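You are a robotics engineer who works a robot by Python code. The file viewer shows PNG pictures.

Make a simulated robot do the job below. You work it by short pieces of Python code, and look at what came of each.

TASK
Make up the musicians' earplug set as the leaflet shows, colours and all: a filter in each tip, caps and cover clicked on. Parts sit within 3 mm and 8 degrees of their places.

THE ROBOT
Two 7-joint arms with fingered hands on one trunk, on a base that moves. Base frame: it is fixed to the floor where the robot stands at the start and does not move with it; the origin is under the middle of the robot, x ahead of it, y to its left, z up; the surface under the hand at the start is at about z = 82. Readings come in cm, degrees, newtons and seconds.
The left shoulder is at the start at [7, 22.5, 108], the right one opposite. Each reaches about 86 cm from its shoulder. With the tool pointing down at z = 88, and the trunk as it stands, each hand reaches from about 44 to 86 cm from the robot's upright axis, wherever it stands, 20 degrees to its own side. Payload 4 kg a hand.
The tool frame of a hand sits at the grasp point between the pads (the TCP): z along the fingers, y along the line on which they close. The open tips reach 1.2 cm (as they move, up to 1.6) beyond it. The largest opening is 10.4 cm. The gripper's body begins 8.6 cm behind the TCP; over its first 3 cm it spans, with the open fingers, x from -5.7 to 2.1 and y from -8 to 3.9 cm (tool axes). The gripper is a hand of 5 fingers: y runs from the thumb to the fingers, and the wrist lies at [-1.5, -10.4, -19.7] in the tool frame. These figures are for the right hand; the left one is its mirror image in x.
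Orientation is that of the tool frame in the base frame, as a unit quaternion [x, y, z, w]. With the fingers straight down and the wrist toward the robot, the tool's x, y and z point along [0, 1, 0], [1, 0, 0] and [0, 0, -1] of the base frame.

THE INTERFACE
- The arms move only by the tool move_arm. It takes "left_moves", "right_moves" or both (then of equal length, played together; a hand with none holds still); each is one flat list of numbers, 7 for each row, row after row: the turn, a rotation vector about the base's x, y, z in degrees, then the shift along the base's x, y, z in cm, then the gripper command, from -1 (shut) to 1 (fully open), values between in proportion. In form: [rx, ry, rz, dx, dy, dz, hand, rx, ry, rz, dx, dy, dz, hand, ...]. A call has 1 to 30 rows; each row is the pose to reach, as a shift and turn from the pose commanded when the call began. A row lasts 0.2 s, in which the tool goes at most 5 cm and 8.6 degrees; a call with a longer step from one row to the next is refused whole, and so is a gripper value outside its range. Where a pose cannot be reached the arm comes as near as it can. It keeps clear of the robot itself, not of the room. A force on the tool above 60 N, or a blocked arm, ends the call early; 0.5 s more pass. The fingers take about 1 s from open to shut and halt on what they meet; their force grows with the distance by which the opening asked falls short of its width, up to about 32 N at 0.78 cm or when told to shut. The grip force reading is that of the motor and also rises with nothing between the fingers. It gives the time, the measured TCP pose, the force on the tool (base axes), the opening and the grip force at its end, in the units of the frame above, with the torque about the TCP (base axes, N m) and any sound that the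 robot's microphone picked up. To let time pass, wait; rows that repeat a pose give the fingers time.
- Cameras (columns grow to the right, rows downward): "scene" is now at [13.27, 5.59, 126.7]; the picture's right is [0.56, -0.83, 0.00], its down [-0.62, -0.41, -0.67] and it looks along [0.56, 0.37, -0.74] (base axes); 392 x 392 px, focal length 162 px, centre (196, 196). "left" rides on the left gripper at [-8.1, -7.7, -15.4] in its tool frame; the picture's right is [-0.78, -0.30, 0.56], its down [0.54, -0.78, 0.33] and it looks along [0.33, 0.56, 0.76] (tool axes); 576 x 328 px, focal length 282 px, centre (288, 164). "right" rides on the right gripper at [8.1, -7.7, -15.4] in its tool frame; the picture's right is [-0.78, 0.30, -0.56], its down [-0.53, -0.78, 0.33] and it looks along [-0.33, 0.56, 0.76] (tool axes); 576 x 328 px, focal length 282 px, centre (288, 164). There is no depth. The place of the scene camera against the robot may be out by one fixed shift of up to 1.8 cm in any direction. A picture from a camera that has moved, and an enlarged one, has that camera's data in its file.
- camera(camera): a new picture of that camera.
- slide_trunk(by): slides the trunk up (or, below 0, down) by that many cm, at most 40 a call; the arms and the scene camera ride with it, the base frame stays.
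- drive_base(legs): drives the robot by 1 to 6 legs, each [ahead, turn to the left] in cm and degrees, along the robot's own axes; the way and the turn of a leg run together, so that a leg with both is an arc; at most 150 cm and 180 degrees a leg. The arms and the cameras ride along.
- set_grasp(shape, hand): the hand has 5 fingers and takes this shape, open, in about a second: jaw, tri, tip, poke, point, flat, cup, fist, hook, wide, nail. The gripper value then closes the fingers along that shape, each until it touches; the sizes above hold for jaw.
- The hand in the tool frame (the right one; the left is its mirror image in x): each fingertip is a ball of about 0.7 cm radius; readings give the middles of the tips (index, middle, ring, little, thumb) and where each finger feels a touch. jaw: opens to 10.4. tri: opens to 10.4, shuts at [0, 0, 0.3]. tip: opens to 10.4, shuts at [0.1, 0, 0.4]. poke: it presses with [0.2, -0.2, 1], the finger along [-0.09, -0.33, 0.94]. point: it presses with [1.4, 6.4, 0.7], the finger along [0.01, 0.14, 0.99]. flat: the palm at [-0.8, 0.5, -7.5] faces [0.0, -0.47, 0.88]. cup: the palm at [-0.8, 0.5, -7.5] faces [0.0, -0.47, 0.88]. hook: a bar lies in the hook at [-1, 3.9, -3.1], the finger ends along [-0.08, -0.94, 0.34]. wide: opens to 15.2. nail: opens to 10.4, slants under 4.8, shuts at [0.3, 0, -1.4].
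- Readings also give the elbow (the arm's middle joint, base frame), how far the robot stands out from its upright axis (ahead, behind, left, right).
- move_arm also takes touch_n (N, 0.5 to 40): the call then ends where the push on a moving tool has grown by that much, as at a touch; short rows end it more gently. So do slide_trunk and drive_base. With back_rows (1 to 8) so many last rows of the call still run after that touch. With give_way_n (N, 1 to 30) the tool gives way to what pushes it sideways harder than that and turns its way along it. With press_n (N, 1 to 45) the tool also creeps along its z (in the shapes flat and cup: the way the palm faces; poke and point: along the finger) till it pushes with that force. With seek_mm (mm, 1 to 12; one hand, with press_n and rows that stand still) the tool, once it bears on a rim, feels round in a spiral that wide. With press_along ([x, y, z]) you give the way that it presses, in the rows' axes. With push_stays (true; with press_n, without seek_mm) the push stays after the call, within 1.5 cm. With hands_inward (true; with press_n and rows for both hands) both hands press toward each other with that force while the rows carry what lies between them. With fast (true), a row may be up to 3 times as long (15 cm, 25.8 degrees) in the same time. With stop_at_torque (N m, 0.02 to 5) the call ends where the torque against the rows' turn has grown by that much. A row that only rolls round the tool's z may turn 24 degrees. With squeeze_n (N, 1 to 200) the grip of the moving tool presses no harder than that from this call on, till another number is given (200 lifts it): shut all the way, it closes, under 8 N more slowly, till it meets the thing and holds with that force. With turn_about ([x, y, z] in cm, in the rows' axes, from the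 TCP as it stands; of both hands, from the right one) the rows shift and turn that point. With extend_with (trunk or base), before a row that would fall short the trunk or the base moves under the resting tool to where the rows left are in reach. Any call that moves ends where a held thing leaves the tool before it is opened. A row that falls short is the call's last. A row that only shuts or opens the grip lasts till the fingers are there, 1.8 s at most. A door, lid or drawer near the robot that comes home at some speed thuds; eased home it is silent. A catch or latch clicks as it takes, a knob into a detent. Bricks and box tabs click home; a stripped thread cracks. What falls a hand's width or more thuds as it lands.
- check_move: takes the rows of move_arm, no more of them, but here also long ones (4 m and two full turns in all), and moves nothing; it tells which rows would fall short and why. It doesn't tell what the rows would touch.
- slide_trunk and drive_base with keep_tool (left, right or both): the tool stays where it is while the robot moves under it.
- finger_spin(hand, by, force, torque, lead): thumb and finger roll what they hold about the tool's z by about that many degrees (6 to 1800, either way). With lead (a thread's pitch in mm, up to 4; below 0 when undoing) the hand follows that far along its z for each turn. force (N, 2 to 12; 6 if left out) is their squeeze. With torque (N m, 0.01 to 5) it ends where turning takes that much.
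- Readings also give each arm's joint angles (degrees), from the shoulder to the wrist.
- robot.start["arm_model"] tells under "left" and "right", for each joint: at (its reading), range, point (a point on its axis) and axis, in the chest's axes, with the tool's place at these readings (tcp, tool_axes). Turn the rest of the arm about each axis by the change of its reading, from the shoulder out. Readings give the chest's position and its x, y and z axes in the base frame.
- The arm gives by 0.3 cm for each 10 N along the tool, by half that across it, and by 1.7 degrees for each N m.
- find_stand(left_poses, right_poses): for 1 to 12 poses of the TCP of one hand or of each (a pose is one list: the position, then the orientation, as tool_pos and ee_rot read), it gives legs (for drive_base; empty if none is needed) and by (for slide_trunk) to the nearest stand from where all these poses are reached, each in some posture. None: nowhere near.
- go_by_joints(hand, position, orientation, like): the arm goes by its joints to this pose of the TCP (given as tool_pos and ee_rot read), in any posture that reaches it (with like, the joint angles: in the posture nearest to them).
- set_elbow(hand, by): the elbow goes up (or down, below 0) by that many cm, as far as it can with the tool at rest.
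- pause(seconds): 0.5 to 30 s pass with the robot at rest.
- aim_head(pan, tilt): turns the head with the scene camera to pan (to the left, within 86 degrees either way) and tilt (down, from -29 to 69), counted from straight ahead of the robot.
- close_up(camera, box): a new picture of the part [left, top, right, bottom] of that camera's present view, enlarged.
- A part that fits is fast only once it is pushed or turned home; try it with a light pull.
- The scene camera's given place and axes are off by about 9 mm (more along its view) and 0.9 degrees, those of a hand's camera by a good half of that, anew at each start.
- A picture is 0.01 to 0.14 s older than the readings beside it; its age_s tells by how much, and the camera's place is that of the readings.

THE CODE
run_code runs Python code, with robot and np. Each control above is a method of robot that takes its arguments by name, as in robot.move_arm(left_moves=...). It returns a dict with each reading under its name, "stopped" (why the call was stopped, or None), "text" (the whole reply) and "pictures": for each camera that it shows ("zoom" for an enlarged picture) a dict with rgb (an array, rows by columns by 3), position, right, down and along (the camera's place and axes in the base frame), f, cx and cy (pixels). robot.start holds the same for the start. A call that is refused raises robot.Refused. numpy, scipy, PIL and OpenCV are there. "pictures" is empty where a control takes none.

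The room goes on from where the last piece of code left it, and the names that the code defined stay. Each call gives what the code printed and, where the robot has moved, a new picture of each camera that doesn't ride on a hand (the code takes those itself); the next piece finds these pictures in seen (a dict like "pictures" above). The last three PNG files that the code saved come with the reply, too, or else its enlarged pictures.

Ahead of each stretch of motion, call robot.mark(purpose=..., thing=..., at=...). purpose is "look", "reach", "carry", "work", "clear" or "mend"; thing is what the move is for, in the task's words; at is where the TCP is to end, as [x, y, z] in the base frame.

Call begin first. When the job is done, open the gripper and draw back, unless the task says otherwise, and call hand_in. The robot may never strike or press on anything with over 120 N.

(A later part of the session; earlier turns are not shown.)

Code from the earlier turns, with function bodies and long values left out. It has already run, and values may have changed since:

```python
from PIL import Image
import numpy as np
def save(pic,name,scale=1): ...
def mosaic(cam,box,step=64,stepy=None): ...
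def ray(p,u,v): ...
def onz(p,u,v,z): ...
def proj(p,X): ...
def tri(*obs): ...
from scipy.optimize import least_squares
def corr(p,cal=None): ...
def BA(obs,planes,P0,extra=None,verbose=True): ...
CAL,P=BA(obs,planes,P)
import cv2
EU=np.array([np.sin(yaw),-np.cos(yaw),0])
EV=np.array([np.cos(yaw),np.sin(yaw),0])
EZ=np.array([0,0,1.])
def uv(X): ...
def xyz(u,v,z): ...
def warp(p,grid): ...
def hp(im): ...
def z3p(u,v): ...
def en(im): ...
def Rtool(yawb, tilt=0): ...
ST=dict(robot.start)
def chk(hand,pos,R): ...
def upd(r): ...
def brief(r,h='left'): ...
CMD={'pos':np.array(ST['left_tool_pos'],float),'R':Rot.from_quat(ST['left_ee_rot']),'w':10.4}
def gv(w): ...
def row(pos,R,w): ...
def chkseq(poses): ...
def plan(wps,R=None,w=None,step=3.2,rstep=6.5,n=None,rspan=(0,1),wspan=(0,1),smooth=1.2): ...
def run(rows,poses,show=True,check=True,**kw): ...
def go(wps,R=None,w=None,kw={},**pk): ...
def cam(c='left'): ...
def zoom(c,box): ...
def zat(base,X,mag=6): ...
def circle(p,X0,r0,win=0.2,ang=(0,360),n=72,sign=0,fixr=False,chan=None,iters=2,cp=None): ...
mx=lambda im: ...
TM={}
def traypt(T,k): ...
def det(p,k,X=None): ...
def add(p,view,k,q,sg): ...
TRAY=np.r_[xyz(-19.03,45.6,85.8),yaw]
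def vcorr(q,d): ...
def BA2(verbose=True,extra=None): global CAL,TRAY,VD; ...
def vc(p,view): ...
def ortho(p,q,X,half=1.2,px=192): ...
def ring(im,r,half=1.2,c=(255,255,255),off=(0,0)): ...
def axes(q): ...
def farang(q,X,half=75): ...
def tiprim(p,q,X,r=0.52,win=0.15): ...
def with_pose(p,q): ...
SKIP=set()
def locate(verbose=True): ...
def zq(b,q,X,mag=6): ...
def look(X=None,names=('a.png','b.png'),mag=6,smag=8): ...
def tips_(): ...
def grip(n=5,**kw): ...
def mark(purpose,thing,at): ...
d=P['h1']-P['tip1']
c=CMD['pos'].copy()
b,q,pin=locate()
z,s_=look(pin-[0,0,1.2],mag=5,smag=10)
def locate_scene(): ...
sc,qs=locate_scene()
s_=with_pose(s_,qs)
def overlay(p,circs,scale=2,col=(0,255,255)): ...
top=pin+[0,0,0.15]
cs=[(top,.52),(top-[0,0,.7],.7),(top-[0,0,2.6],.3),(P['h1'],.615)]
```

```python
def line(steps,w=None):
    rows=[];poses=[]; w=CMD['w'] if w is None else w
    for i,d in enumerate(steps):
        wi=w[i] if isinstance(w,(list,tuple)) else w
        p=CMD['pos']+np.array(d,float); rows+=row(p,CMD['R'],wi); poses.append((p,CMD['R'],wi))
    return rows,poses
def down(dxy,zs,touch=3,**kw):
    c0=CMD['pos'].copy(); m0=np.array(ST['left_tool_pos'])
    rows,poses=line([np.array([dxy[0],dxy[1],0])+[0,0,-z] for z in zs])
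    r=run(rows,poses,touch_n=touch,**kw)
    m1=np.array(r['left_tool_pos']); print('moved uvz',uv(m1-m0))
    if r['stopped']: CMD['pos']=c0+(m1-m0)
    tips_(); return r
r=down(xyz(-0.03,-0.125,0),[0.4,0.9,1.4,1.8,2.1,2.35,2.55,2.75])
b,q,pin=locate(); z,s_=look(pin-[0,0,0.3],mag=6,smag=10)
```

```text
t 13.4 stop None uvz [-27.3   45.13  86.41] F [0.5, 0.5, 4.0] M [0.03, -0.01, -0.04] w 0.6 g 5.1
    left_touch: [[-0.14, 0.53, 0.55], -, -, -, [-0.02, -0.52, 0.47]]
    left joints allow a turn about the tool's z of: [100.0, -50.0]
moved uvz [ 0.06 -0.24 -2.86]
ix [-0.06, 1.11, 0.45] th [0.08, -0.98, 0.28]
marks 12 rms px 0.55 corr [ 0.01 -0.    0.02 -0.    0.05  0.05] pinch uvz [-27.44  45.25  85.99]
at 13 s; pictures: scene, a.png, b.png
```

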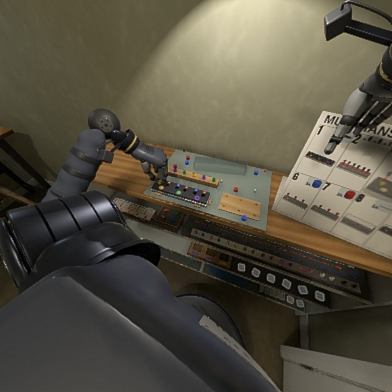

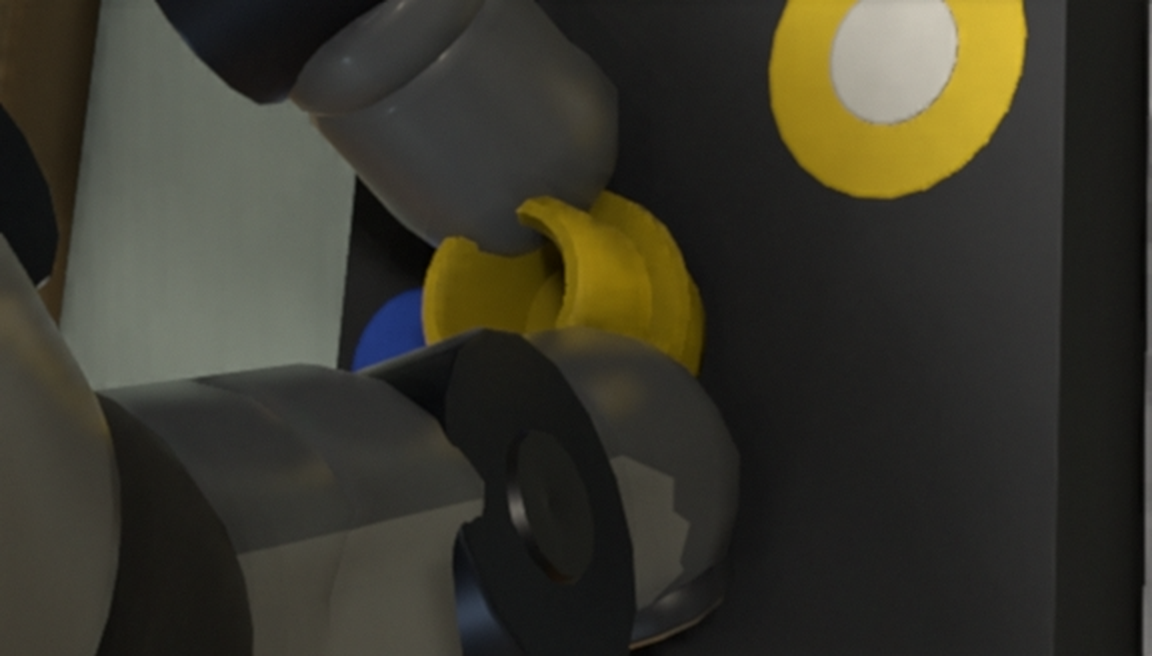

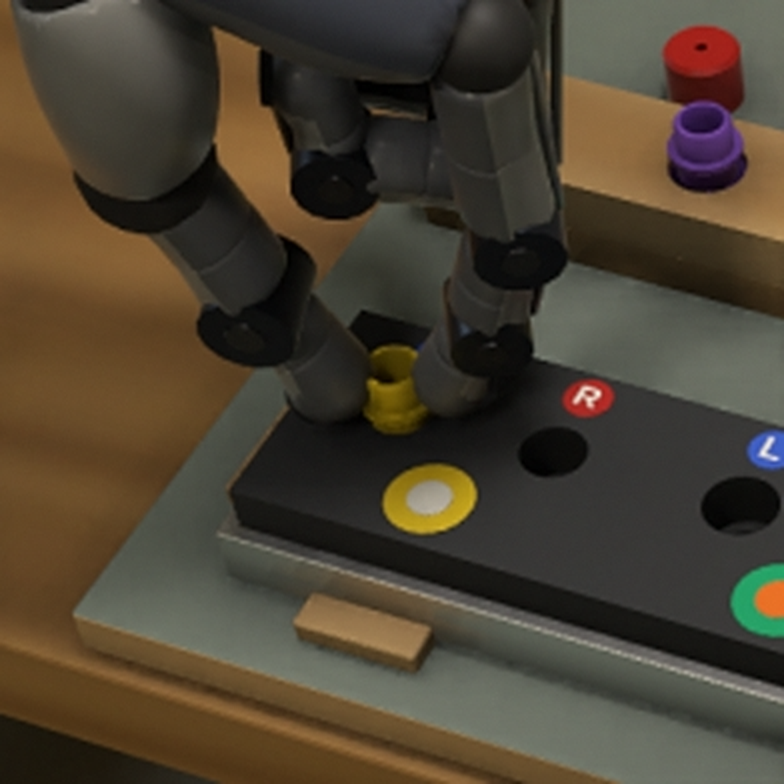

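```python
def release(w,n=2):
    rows,poses=line([[0,0,0]]*1,w); r=run(rows,poses,check=False); tips_(); return r
def pin_now():
    return pin+(CMD['pos']-CMD['at_loc'])
CMD['at_loc']=CMD['pos'].copy()
mark('clear','yellow tip',CMD['pos']+[0,0,2.5])
release(1.9)
OFF=CMD['pos']-pin; print('cmd-pin',uv(OFF))
mark('reach','second yellow tip',P['tip4']+OFF)
c=CMD['pos'].copy(); t=np.array([*P['tip4'][:2],86.1])+OFF
go([c+[0,0,2.6],t+[0,0,2.8],t+[0,0,1.5]],w=2.0,step=3,smooth=0.9)
b,q,pin=locate(); sc,qs=locate_scene()
z=zq(b,q,P['h1']+[0,0,.7]); s_=zq(sc,qs,P['h1']+[0,0,.7],10)
top=P['h1']+[0,0,1.1]; cs=[(top,.52),(top-[0,0,.7],.7),(P['h1'],.615)]
Image.fromarray(overlay(z,cs)).save('a.png'); Image.fromarray(overlay(s_,cs)).save('b.png'); save(b,'c.png',2)
```

```text
t 14.9 stop None uvz [-27.22  45.12  86.3 ] F [0.0, 0.7, 1.1] M [-0.02, -0.03, -0.01] w 2.1 g 0.1
    left_mean force: [0.25, 0.06, 2.14]
    left_touch: [[-0.28, 1.91, 1.2], -, -, -, [-0.46, -2.29, 1.23]]
    right_mean force: [-0.05, -0.01, 0.07]
    left joints allow a turn about the tool's z of: [100.0, -50.0]
ix [0.07, 1.72, 0.41] th [0.03, -2.0, 0.29]
cmd-pin [ 0.09 -0.09  0.26]
t 17.2 stop None uvz [-17.41  53.17  87.86] F [-0.5, -0.2, -0.6] M [0.0, -0.05, -0.02] w 1.89 g 0.1
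    left joints allow a turn about the tool's z of: [170.0, -90.0]
marks 10 rms px 0.45 corr [-0.02  0.06 -0.11  0.05  0.04  0.07] pinch uvz [-17.47  53.26  87.47]
scene marks 13 [ 0.   -0.    0.   -0.   -0.01  0.01]
at 17 s; pictures: scene, a.png, b.png, c.png
```

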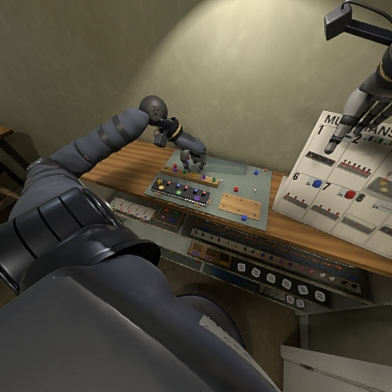

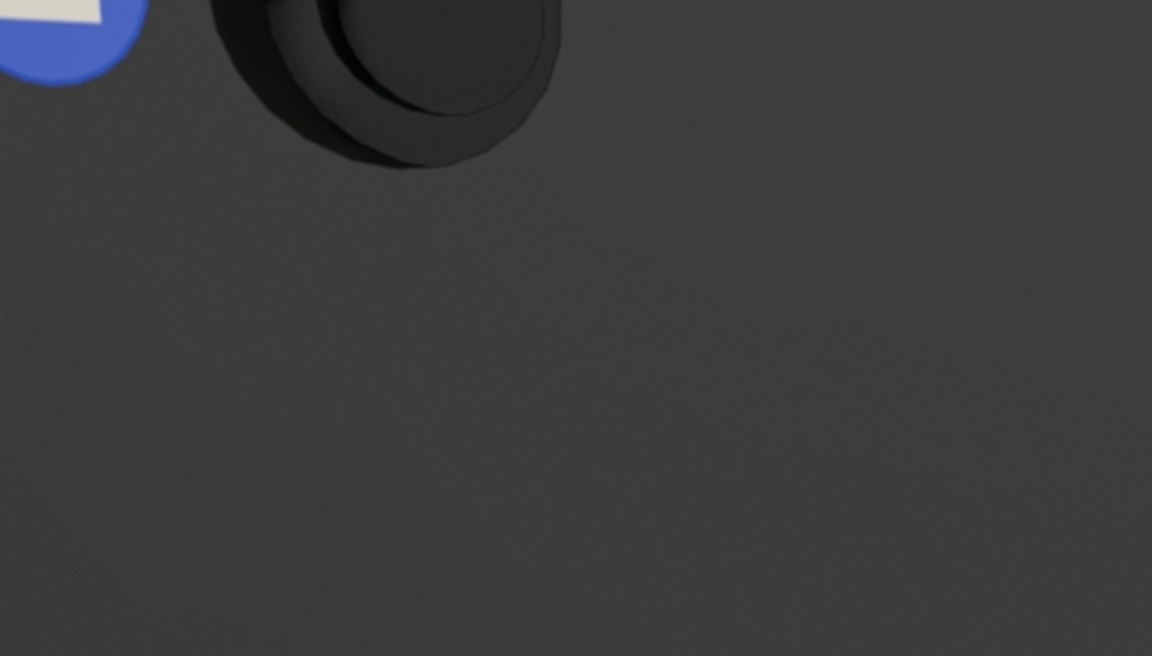

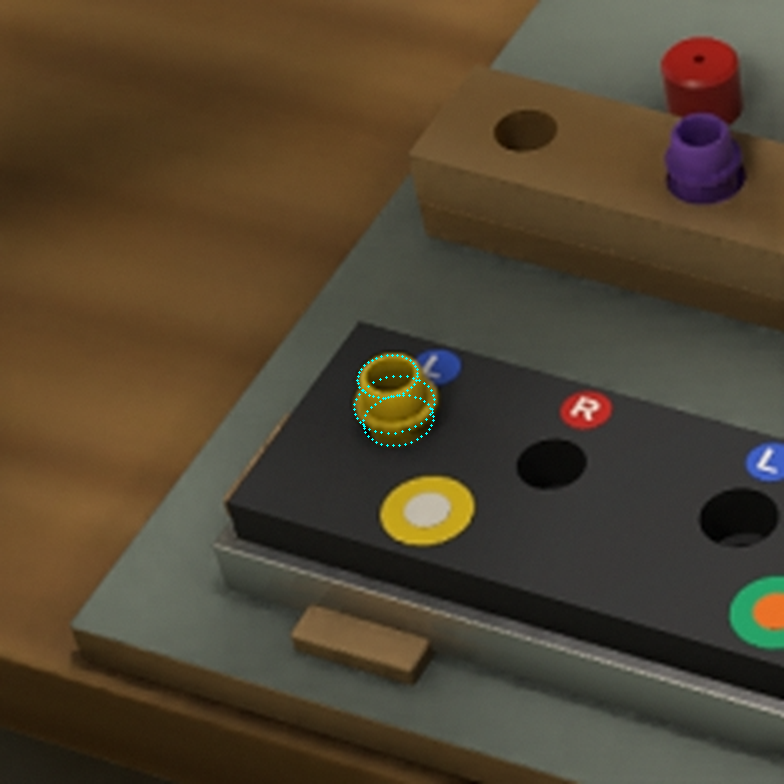

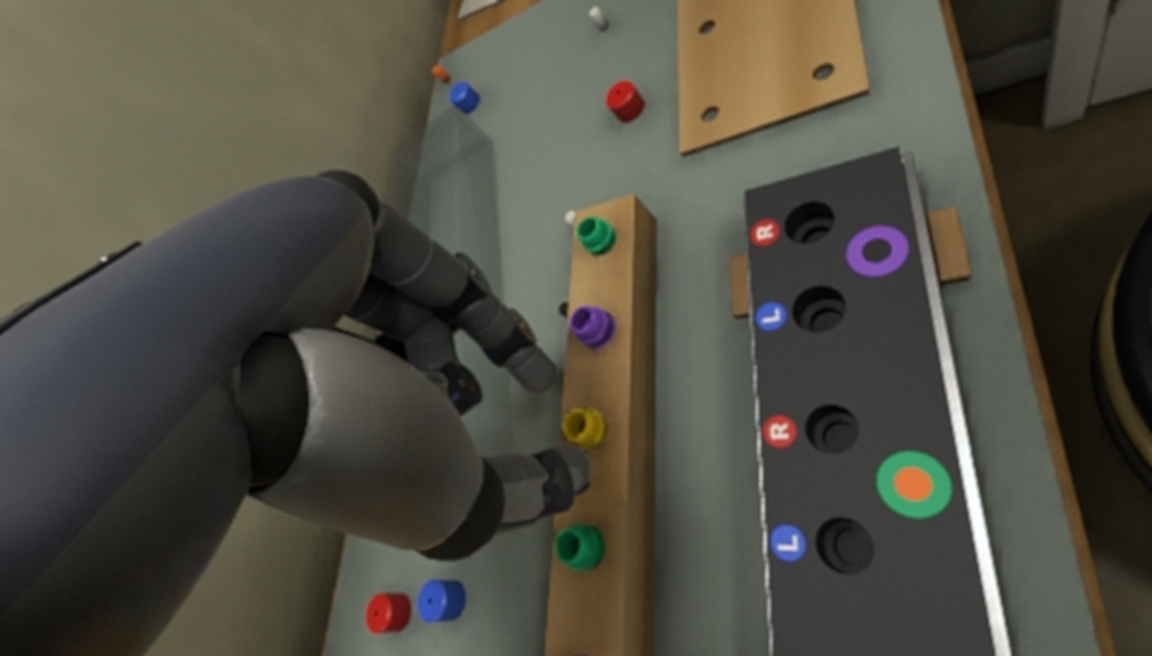

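```python
SKIP.add('h1')
def pick_tip(k,name,hole):
    global b,q,pin
    tgt=np.array([*P[k][:2],86.1])+0.02*EV
    go([CMD['pos']+tgt-pin],step=2)
    r=grip(5)
    assert 0.45<r['left_grip_width']<1.2
    b,q,pin=locate(); print('target',uv(tgt))
    d=P[hole]-(pin+xyz(0.05,0.06,0)); d[2]=0
    mark('carry',name,CMD['pos']+d); c=CMD['pos'].copy()
    go([c+[0,0,3.1],c+d*0.5+[0,0,3.3],c+d+[0,0,2.6]],step=2.5,smooth=0.8); tips_()
    show_tip(hole)
def show_tip(hole):
    global b,q,pin,sc,qs,z,s_
    b,q,pin=locate(); sc,qs=locate_scene()
    z=zq(b,q,pin-[0,0,1.2],5); s_=zq(sc,qs,pin-[0,0,1.2],10)
    top=np.array([*P[hole][:2],pin[2]+0.22])
    cs=[(top,.52),(top-[0,0,.7],.7),(top-[0,0,2.6],.3),(P[hole],TM[hole][2])]
    Image.fromarray(overlay(z,cs)).save('a.png'); Image.fromarray(overlay(s_,cs)).save('b.png')
    print('hole',uv(P[hole]))
def t2(a,c_):
    X,e=tri((z,a[0]/2,a[1]/2),(s_,c_[0]/2,c_[1]/2)); print(uv(X),e); return X
pick_tip('tip4','second yellow tip','h2')
```

```text
t 18.0 stop None uvz [-17.34  52.97  86.56] F [0.4, 0.0, 0.5] M [0.03, -0.01, 0.01] w 1.89 g 0.0
    left joints allow a turn about the tool's z of: [170.0, -90.0]
t 19.3 stop None uvz [-17.32  52.98  86.58] F [-0.6, -0.8, 0.1] M [-0.01, -0.02, -0.02] w 0.48 g 4.7
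    left_mean force: [0.09, -0.03, 0.02]
    left_touch: [[-0.12, 0.53, 0.35], -, -, -, [-0.01, -0.51, 0.29]]
    right_mean force: [0.16, -0.03, 0.09]
    left joints allow a turn about the tool's z of: [170.0, -90.0]
ix [-0.1, 1.05, 0.51] th [-0.08, -0.96, 0.25]
marks 10 rms px 0.49 corr [-0.01  0.06  0.04  0.05  0.02 -0.06] pinch uvz [-17.5   53.14  86.2 ]
target [-17.44  53.16  86.1 ]
t 21.5 stop None uvz [-24.3   45.33  89.24] F [0.3, -0.9, 0.1] M [0.0, -0.03, -0.05] w 0.47 g 4.8
    left_touch: [[-0.1, 0.59, 0.4], -, -, -, [0.0, -0.53, 0.31]]
    left joints allow a turn about the tool's z of: [100.0, -40.0]
ix [-0.1, 1.01, 0.43] th [-0.09, -1.08, 0.32]
marks 13 rms px 0.38 corr [-0.11  0.04 -0.02  0.02  0.06  0.01] pinch uvz [-24.47  45.23  88.74]
scene marks 13 [ 0.   -0.    0.   -0.01 -0.02  0.  ]
hole [-24.44  45.4   85.15]
at 22 s; pictures: scene, a.png, b.png
```

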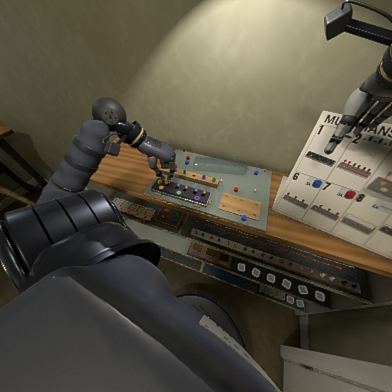

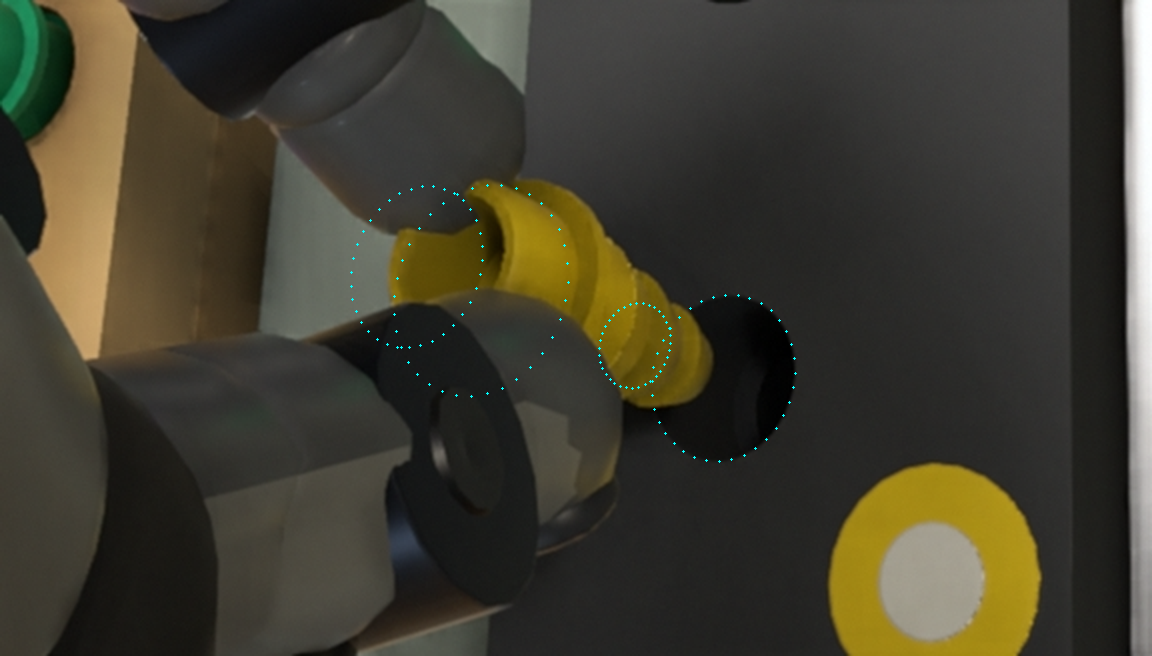

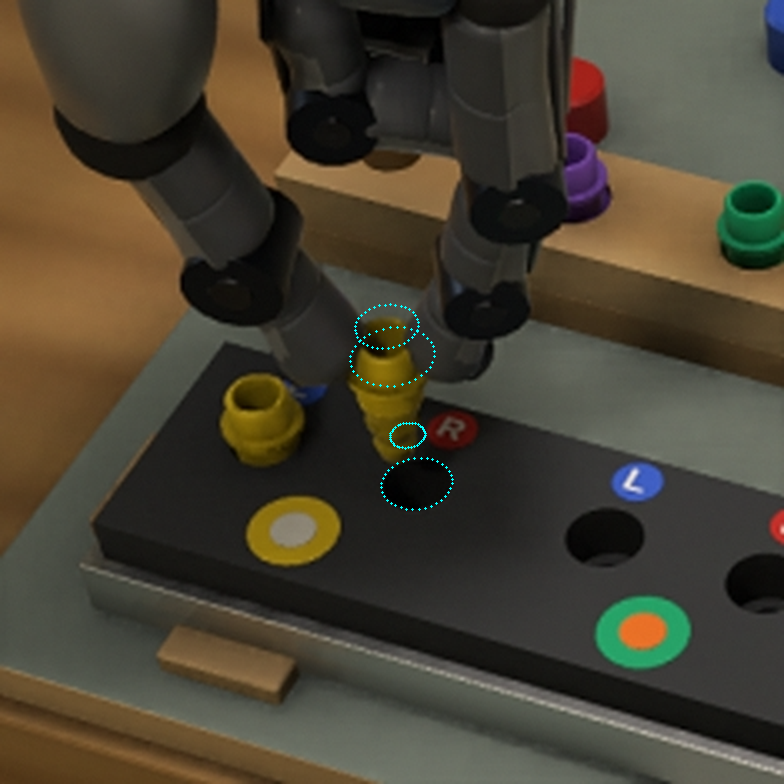

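```python
T_=t2((450,262),(383,335)); B_=t2((672,362),(393,446))
def place_tip(T_,B_,hole):
    global b,q,pin
    m_=T_*0.6+B_*0.4; d=P[hole]-m_; dz=min(T_[2]-86.2,pin[2]-86.02)
    print('corr',uv(d)[:2],'dz',dz)
    r=down(d,[dz*f for f in (0.15,0.35,0.55,0.72,0.85,0.94,1.0)])
    b,q,pin=locate(); return r
r=place_tip(T_,B_,'h2')
z,s_=look(pin-[0,0,0.3],mag=6,smag=10)
```

```text
[-24.41  45.18  88.93] [0.03, 0.03]
[-24.57  45.09  86.35] [0.0, 0.0]
corr [0.04 0.25] dz 2.717408529743679
t 23.6 stop stopped in row 7 (left hand): the force on the tool changed by as much as was asked; the commanded pose now lies on the row's line, as far along as the tool got uvz [-24.23  45.54  86.7 ] F [-0.2, 0.3, 0.8] M [0.02, -0.02, 0.01] w 0.48 g 4.8
    left_touch: [[-0.1, 0.51, 0.4], -, -, -, [0.03, -0.46, 0.45]]
    left joints allow a turn about the tool's z of: [100.0, -40.0]
    stopped in row 7 (left hand): the force on the tool changed by as much as was asked; the commanded pose now lies on the row's line, as far along as the tool got
moved uvz [ 0.07  0.21 -2.54]
ix [-0.1, 1.01, 0.43] th [-0.09, -1.08, 0.32]
marks 12 rms px 0.48 corr [ 0.02  0.14 -0.11 -0.04  0.02  0.07] pinch uvz [-24.38  45.53  86.24]
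at 24 s; pictures: scene, a.png, b.png
```

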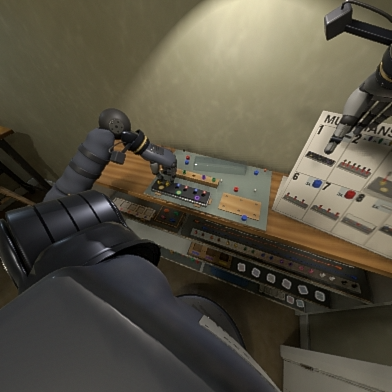

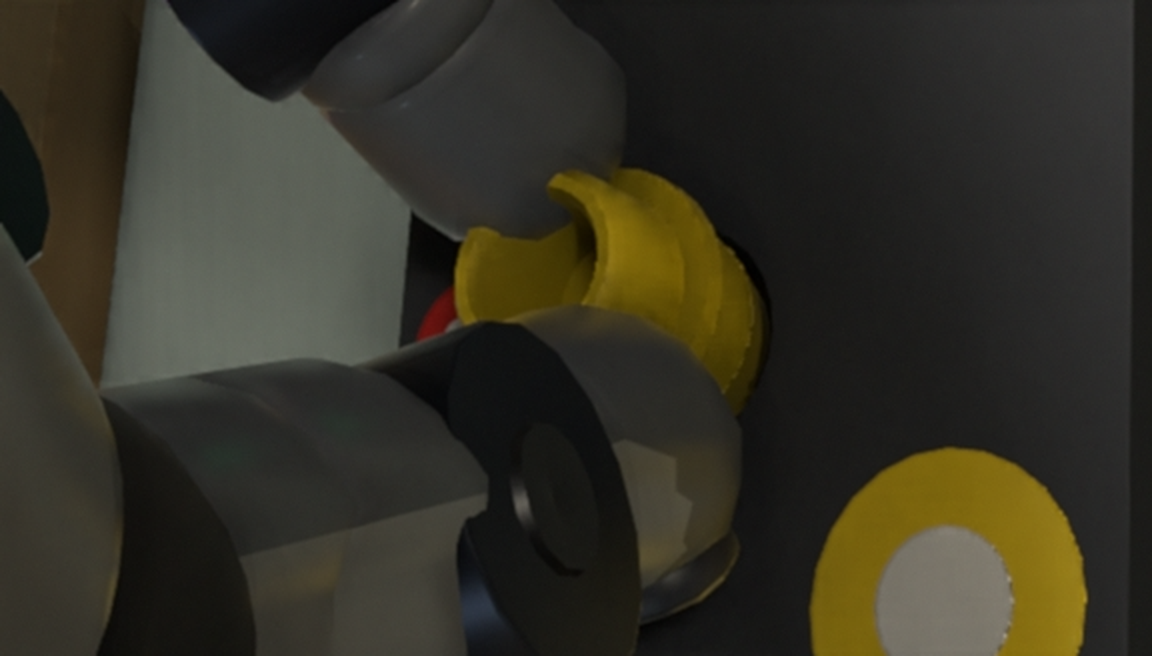

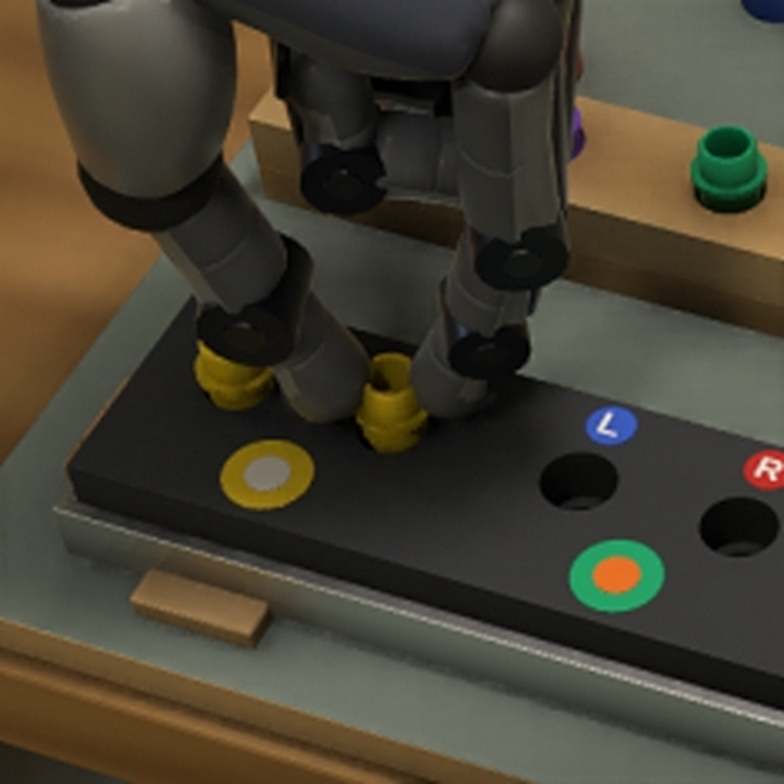

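```python
def leave_to(name,nxt,nname,w_open=1.6,w_next=2.0,extra=(0,0,0),R=None):
    global b,q,pin,sc,qs
    OFF=CMD['pos']-pin
    if np.linalg.norm(extra)>0:
        rows,poses=line([extra,extra],[0,w_open]); run(rows,poses,check=False); tips_()
        mark('clear',name,CMD['pos']+[0,0,2.5])
    else:
        mark('clear',name,CMD['pos']+[0,0,2.5]); release(w_open)
    t=np.array([*P[nxt][:2],86.08])+OFF
    mark('reach',nname,t); c=CMD['pos'].copy()
    go([c+[0,0,2.6],t+[0,0,2.8],t+[0,0,1.5]],w=w_next,step=3,smooth=0.9,wspan=(0.3,0.7),R=R)
    b,q,pin=locate(); sc,qs=locate_scene()
def show_case(n,h=1.1,r=.52):
    s_=zq(sc,qs,TRAY[:3]+[0,0,.7],6)
    cs=[(P['h%d'%i]+[0,0,h],r) for i in range(1,n+1)]
    Image.fromarray(overlay(s_,cs,3)[300:900]).save('c.png')
SKIP.add('h2')
leave_to('second yellow tip','tip3','green tip',extra=xyz(-0.03,-0.06,-0.15))
show_case(2)
```

```text
t 25.1 stop None uvz [-24.3   45.4   86.49] F [-0.5, -0.1, 0.8] M [0.03, -0.01, -0.02] w 1.46 g 0.1
    left joints allow a turn about the tool's z of: [180.0, -40.0]
ix [0.0, 1.65, 0.39] th [-0.05, -1.61, 0.31]
t 26.9 stop None uvz [-21.17  52.91  87.91] F [0.5, 0.9, 0.4] M [-0.01, 0.01, -0.01] w 1.78 g 0.1
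    left joints allow a turn about the tool's z of: [160.0, -100.0]
marks 12 rms px 0.50 corr [-0.1  -0.03 -0.05 -0.02  0.06 -0.05] pinch uvz [-21.31  53.    87.56]
scene marks 11 [ 0.   -0.    0.   -0.01 -0.01  0.01]
at 27 s; pictures: scene, c.png
```

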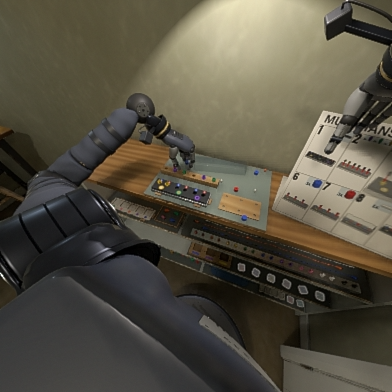

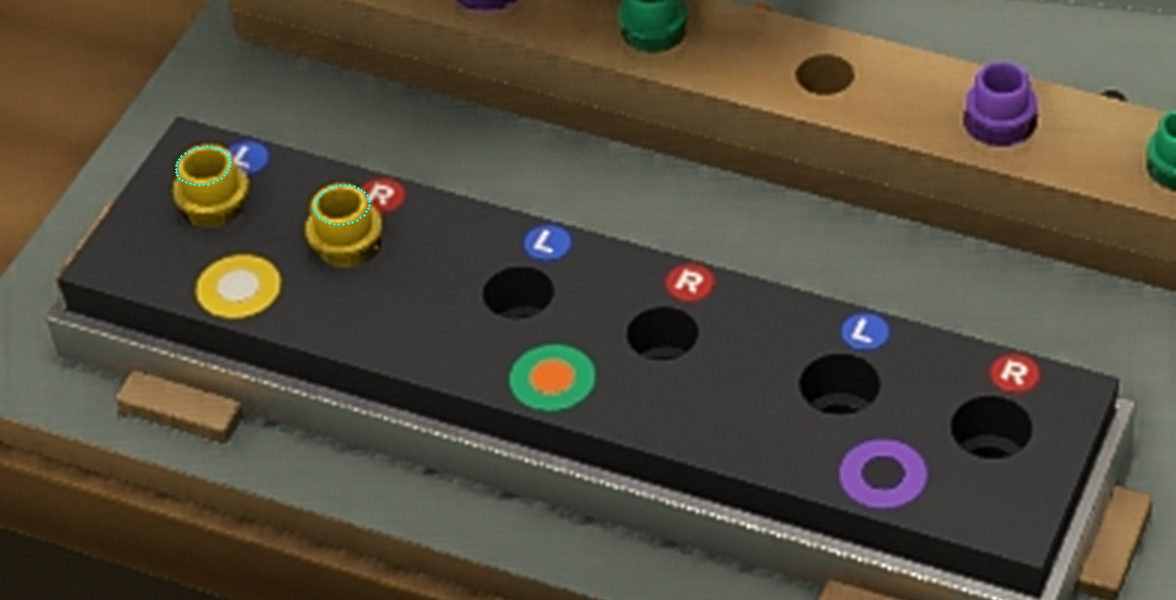

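```python
def pick_tip(k,name,hole):
    global b,q,pin
    tgt=np.array([*P[k][:2],86.04])+0.04*EV+0.03*EU
    go([CMD['pos']+tgt-pin],step=2)
    r=grip(5)
    assert 0.35<r['left_grip_width']<1.2
    b,q,pin=locate(); print('target',uv(tgt))
    d=P[hole]-(pin+xyz(0.03,0.02,0)); d[2]=0
    mark('carry',name,CMD['pos']+d); c=CMD['pos'].copy()
    go([c+[0,0,3.3],c+d*0.5+[0,0,3.5],c+d+[0,0,2.6]],step=2.5,smooth=0.8); tips_()
    show_tip(hole)
pick_tip('tip3','green tip','h3')
```

```text
t 27.6 stop None uvz [-21.17  53.12  86.42] F [0.3, 0.5, 0.3] M [0.01, -0.01, -0.01] w 1.78 g 0.0
    left joints allow a turn about the tool's z of: [160.0, -100.0]
t 28.9 stop None uvz [-21.16  53.12  86.45] F [0.2, -1.0, 0.7] M [0.0, 0.0, 0.0] w 0.6 g 4.6
    left_mean force: [0.24, -0.04, 0.41]
    left_touch: [[-0.1, 0.51, 0.61], -, -, -, [0.02, -0.6, 0.35]]
    right_mean force: [-0.22, 0.13, 0.18]
    left joints allow a turn about the tool's z of: [160.0, -100.0]
ix [-0.12, 0.9, 0.43] th [-0.07, -1.12, 0.28]
marks 12 rms px 0.58 corr [-0.11  0.05 -0.11  0.01  0.09  0.  ] pinch uvz [-21.21  53.21  86.07]
target [-21.23  53.12  86.04]
t 30.8 stop None uvz [-20.7   45.4   88.96] F [0.6, -0.4, 0.4] M [0.03, 0.03, -0.01] w 0.77 g 5.3
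    left_touch: [[-0.12, 0.37, 0.42], -, -, -, [0.0, -0.54, 0.4]]
    left joints allow a turn about the tool's z of: [180.0, -30.0]
ix [-0.12, 0.9, 0.43] th [-0.07, -1.12, 0.28]
marks 11 rms px 0.33 corr [ 0.    0.11  0.08 -0.01 -0.05  0.12] pinch uvz [-20.89  45.33  88.6 ]
scene marks 11 [ 0.   -0.    0.   -0.01 -0.01  0.  ]
hole [-20.84  45.4   85.15]
at 31 s; pictures: scene, a.png, b.png
```

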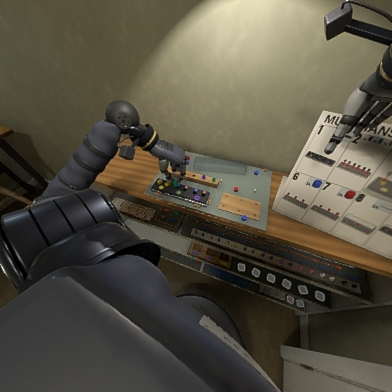

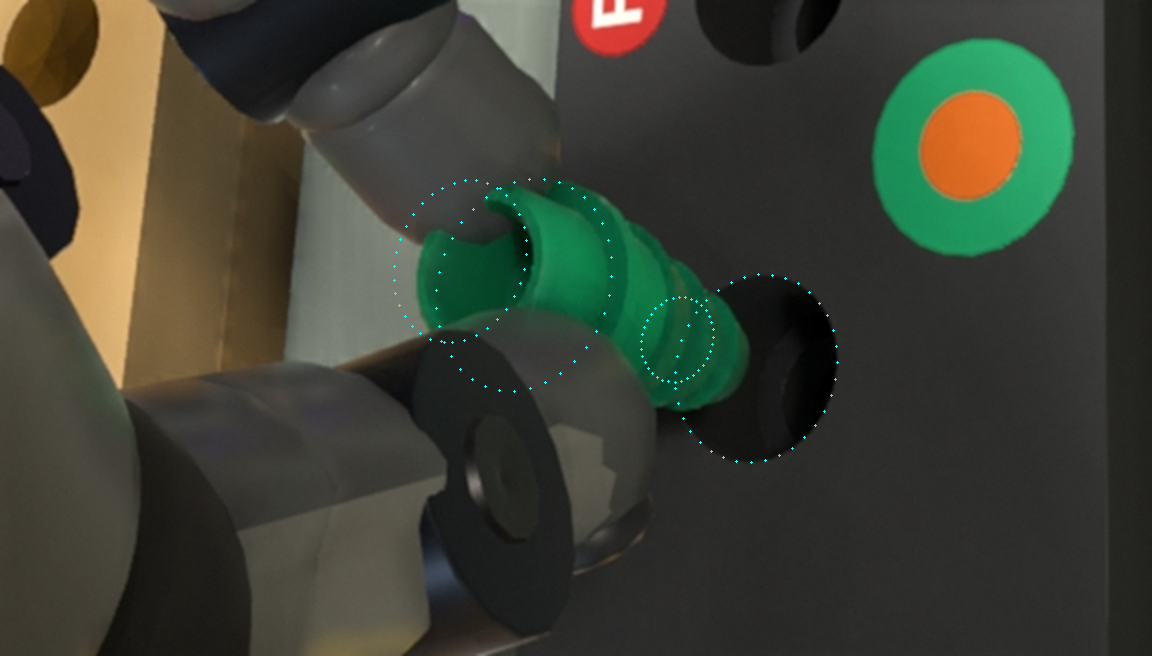

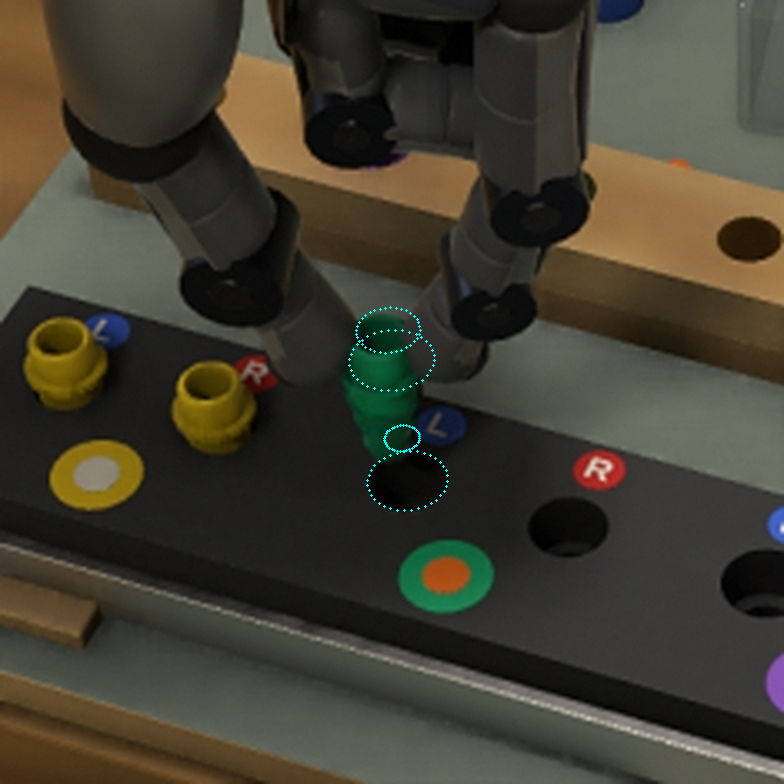

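```python
T_=t2((478,268),(381,333)); B_=t2((702,352),(387,444))
r=place_tip(T_,B_,'h3'); ztop0=T_[2]
assert pin[2]<86.3
SKIP.add('h3')
leave_to('green tip','tip6','second green tip')
show_case(3)
```

```text
[-20.9   45.24  88.86] [0.02, 0.02]
[-20.97  45.1   86.34] [0.01, 0.01]
corr [0.09 0.22] dz 2.5793296379151514
t 32.6 stop None uvz [-20.69  45.55  86.38] F [0.9, -0.2, 0.2] M [-0.01, -0.02, 0.0] w 0.77 g 4.6
    left_touch: [[-0.14, 0.37, 0.36], -, -, -, [-0.08, -0.56, 0.35]]
    left joints allow a turn about the tool's z of: [180.0, -30.0]
moved uvz [ 0.01  0.15 -2.58]
ix [-0.12, 0.9, 0.43] th [-0.07, -1.12, 0.28]
marks 10 rms px 0.41 corr [-0.07 -0.02 -0.04 -0.03  0.04  0.05] pinch uvz [-20.8   45.62  86.01]
t 34.1 stop None uvz [-20.69  45.55  86.39] F [0.0, 0.0, -0.3] M [-0.03, 0.04, 0.0] w 1.51 g 0.0
    left_mean force: [0.05, 0.21, -0.01]
    right_mean force: [-0.12, 0.04, -0.1]
    left joints allow a turn about the tool's z of: [180.0, -30.0]
ix [0.0, 1.48, 0.38] th [0.05, -1.6, 0.32]
t 36.3 stop None uvz [-9.68 52.91 87.94] F [-0.4, -0.1, -0.4] M [-0.01, -0.01, 0.01] w 1.8 g 0.1
    left joints allow a turn about the tool's z of: [180.0, -150.0]
marks 5 rms px 0.24 corr [-0.13  0.19  0.04  0.06  0.04 -0.  ] pinch uvz [-9.83 53.12 87.62]
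scene marks 9 [ 0.   -0.01  0.   -0.01 -0.01  0.  ]
at 36 s; pictures: scene, c.png
```

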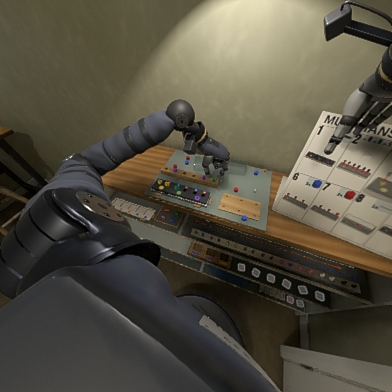

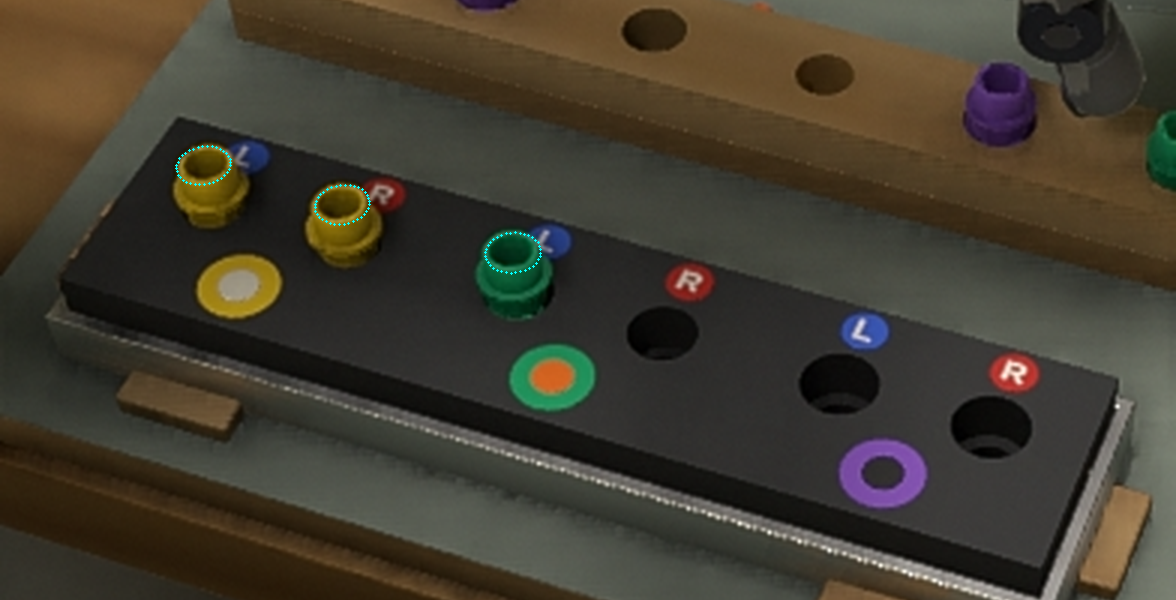

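```python
V6=with_pose(mosaic('left',[144,0,576,246],144,82),q); V6['cam']='left'; save(V6,'c.png')
pick_tip('tip6','second green tip','h4')
```

```text
t 37.3 stop None uvz [-9.61 53.1  86.47] F [-0.1, 0.0, -0.2] M [-0.02, 0.02, 0.01] w 1.8 g 0.1
    left joints allow a turn about the tool's z of: [180.0, -150.0]
t 38.6 stop None uvz [-9.59 53.09 86.52] F [-0.7, -0.1, 0.8] M [-0.02, 0.03, 0.0] w 0.41 g 4.9
    left_mean force: [0.02, -0.18, 0.28]
    left_touch: [[-0.09, 0.43, 0.51], -, -, -, [0.02, -0.55, 0.37]]
    right_mean force: [0.27, 0.22, 0.18]
    left joints allow a turn about the tool's z of: [180.0, -150.0]
ix [-0.05, 0.93, 0.46] th [0.02, -1.21, 0.2]
marks 5 rms px 0.28 corr [ 0.02  0.03 -0.02  0.01 -0.   -0.01] pinch uvz [-9.82 53.19 86.11]
target [-9.81 53.15 86.04]
t 40.9 stop None uvz [-17.62  45.27  89.02] F [0.6, -0.7, 0.6] M [0.0, 0.01, 0.01] w 0.36 g 5.2
    left_touch: [[-0.12, 0.46, 0.51], -, -, -, [0.03, -0.59, 0.39]]
    left joints allow a turn about the tool's z of: [190.0, -30.0]
ix [-0.05, 0.93, 0.46] th [0.02, -1.21, 0.2]
marks 8 rms px 0.31 corr [-0.05  0.08 -0.07  0.03  0.04  0.02] pinch uvz [-17.9   45.36  88.59]
scene marks 8 [-0.   -0.    0.   -0.01 -0.01  0.01]
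hole [-17.84  45.41  85.15]
at 41 s; pictures: scene, c.png, a.png, b.png
```

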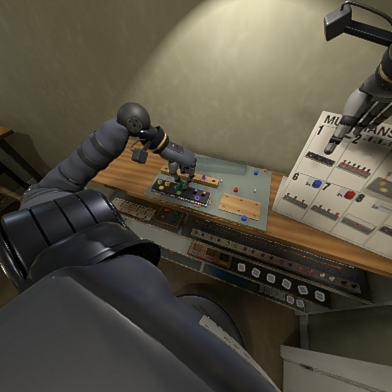

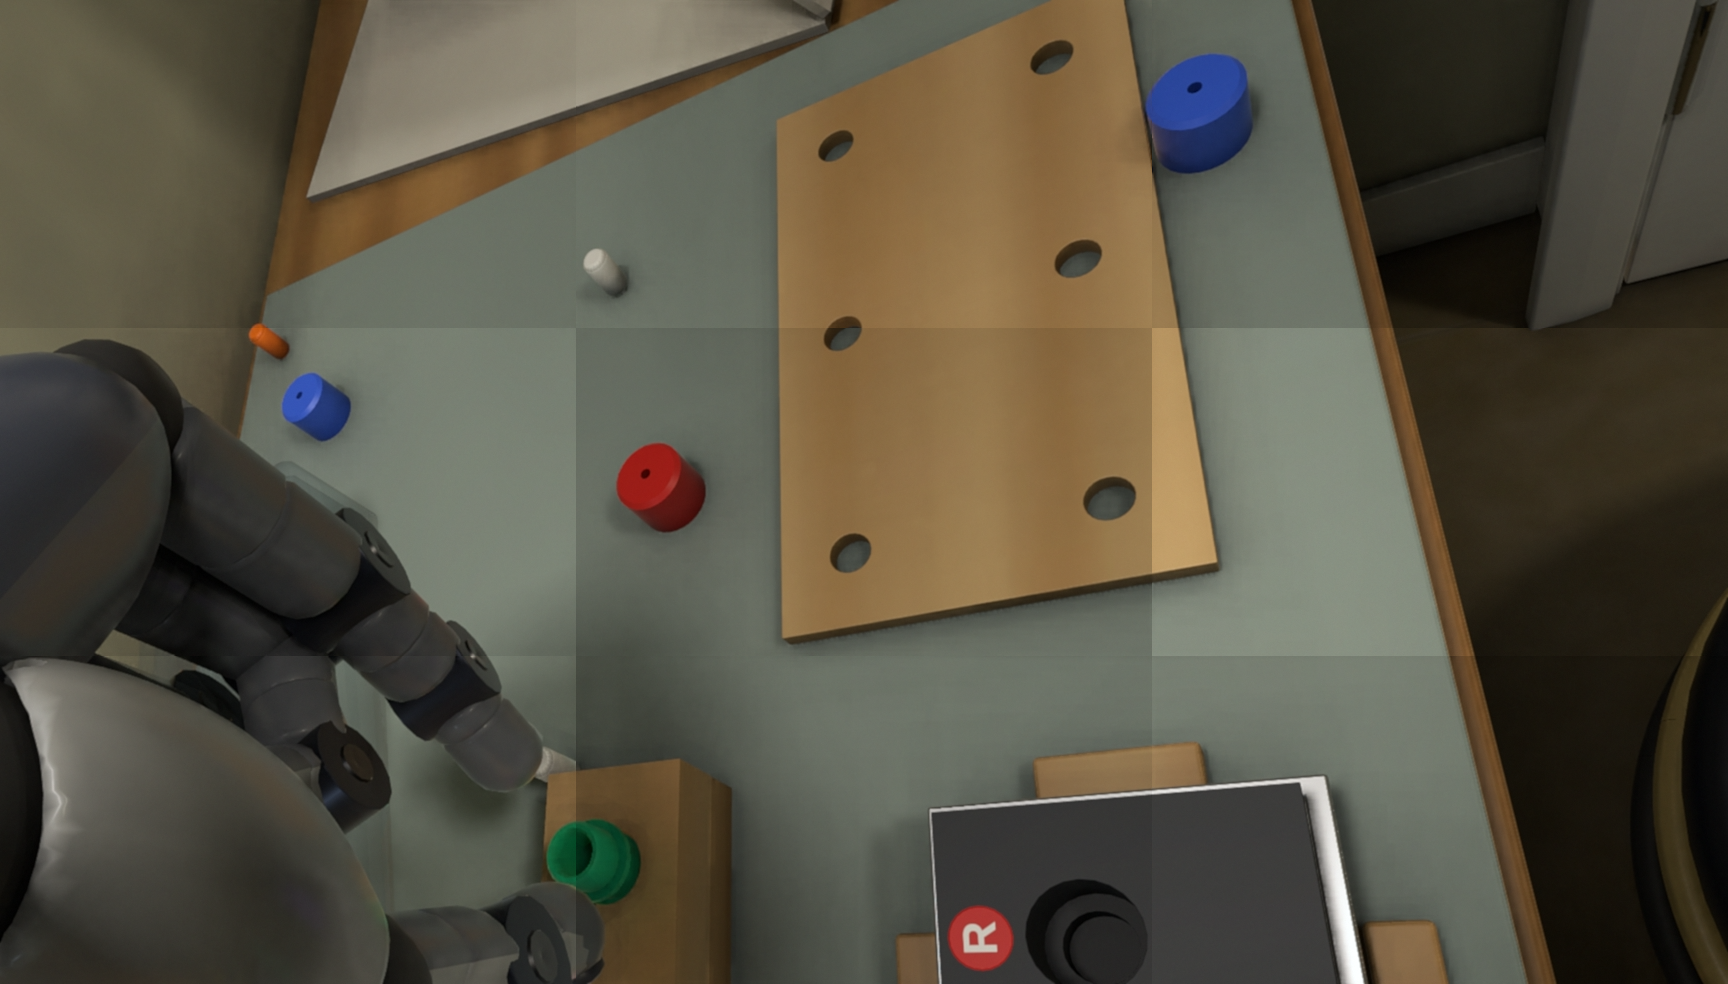

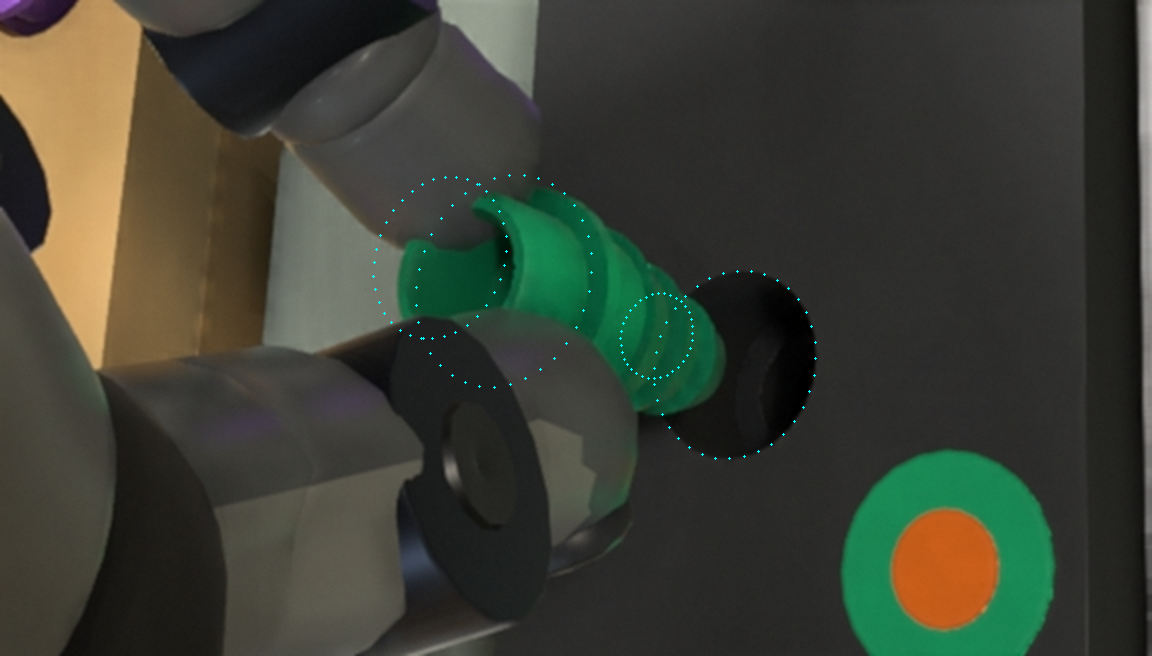

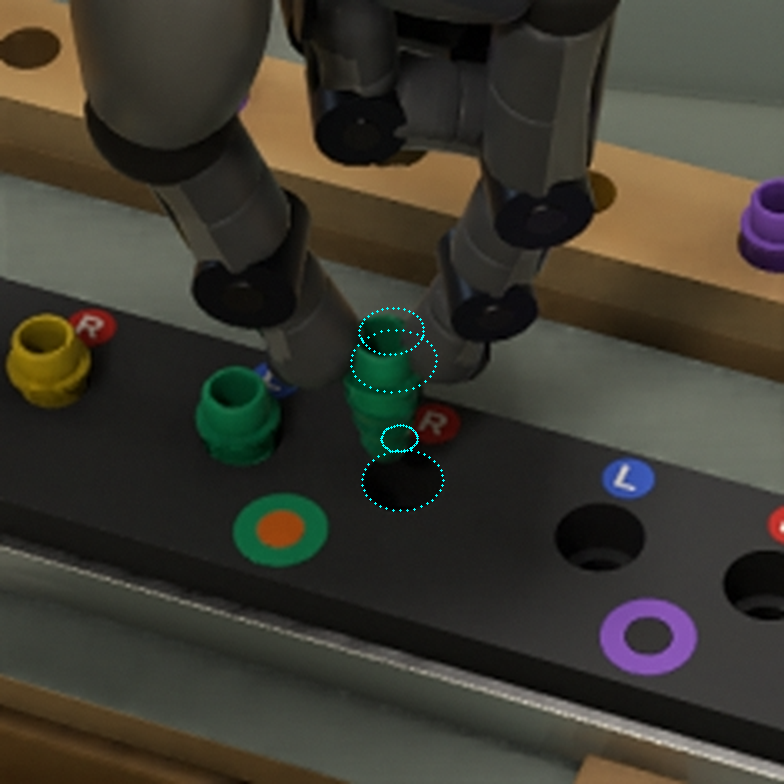

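```python
T_=t2((460,274),(383,335)); B_=t2((678,355),(384,445))
r=place_tip(T_,B_,'h4')
assert pin[2]<86.3
SKIP.add('h4')
leave_to('second green tip','tip2','purple tip')
show_case(4)
V2=with_pose(mosaic('left',[144,0,432,328],144,82),q); V2['cam']='left'; save(V2,'a.png')
```

```text
[-17.95  45.28  88.79] [0.02, 0.02]
[-18.    45.16  86.27] [0.02, 0.02]
corr [0.13 0.18] dz 2.570242777657157
t 42.7 stop None uvz [-17.52  45.38  86.54] F [-0.3, 0.6, 0.3] M [0.02, 0.01, 0.02] w 0.36 g 4.8
    left_touch: [[-0.02, 0.45, 0.55], -, -, -, [0.05, -0.56, 0.35]]
    left joints allow a turn about the tool's z of: [190.0, -30.0]
moved uvz [ 0.09  0.1  -2.48]
ix [-0.05, 0.93, 0.46] th [0.02, -1.21, 0.2]
marks 6 rms px 0.40 corr [-0.13 -0.13  0.03 -0.06  0.02 -0.01] pinch uvz [-17.73  45.51  86.07]
t 44.2 stop None uvz [-17.53  45.37  86.55] F [1.2, 0.1, 0.1] M [-0.01, 0.0, -0.02] w 1.51 g 0.0
    left_mean force: [0.0, -0.1, 0.41]
    right_mean force: [0.07, -0.09, -0.07]
    left joints allow a turn about the tool's z of: [190.0, -30.0]
ix [0.0, 1.51, 0.38] th [0.0, -1.58, 0.36]
t 46.3 stop None uvz [-24.9   53.02  87.99] F [0.1, 0.6, -0.6] M [0.02, -0.02, 0.02] w 2.12 g 0.1
    left joints allow a turn about the tool's z of: [160.0, -110.0]
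marks 11 rms px 0.53 corr [-0.01 -0.01 -0.05 -0.06  0.04 -0.02] pinch uvz [-25.1   53.16  87.65]
scene marks 7 [ 0.   -0.    0.   -0.01 -0.01  0.01]
at 46 s; pictures: scene, c.png, a.png
```

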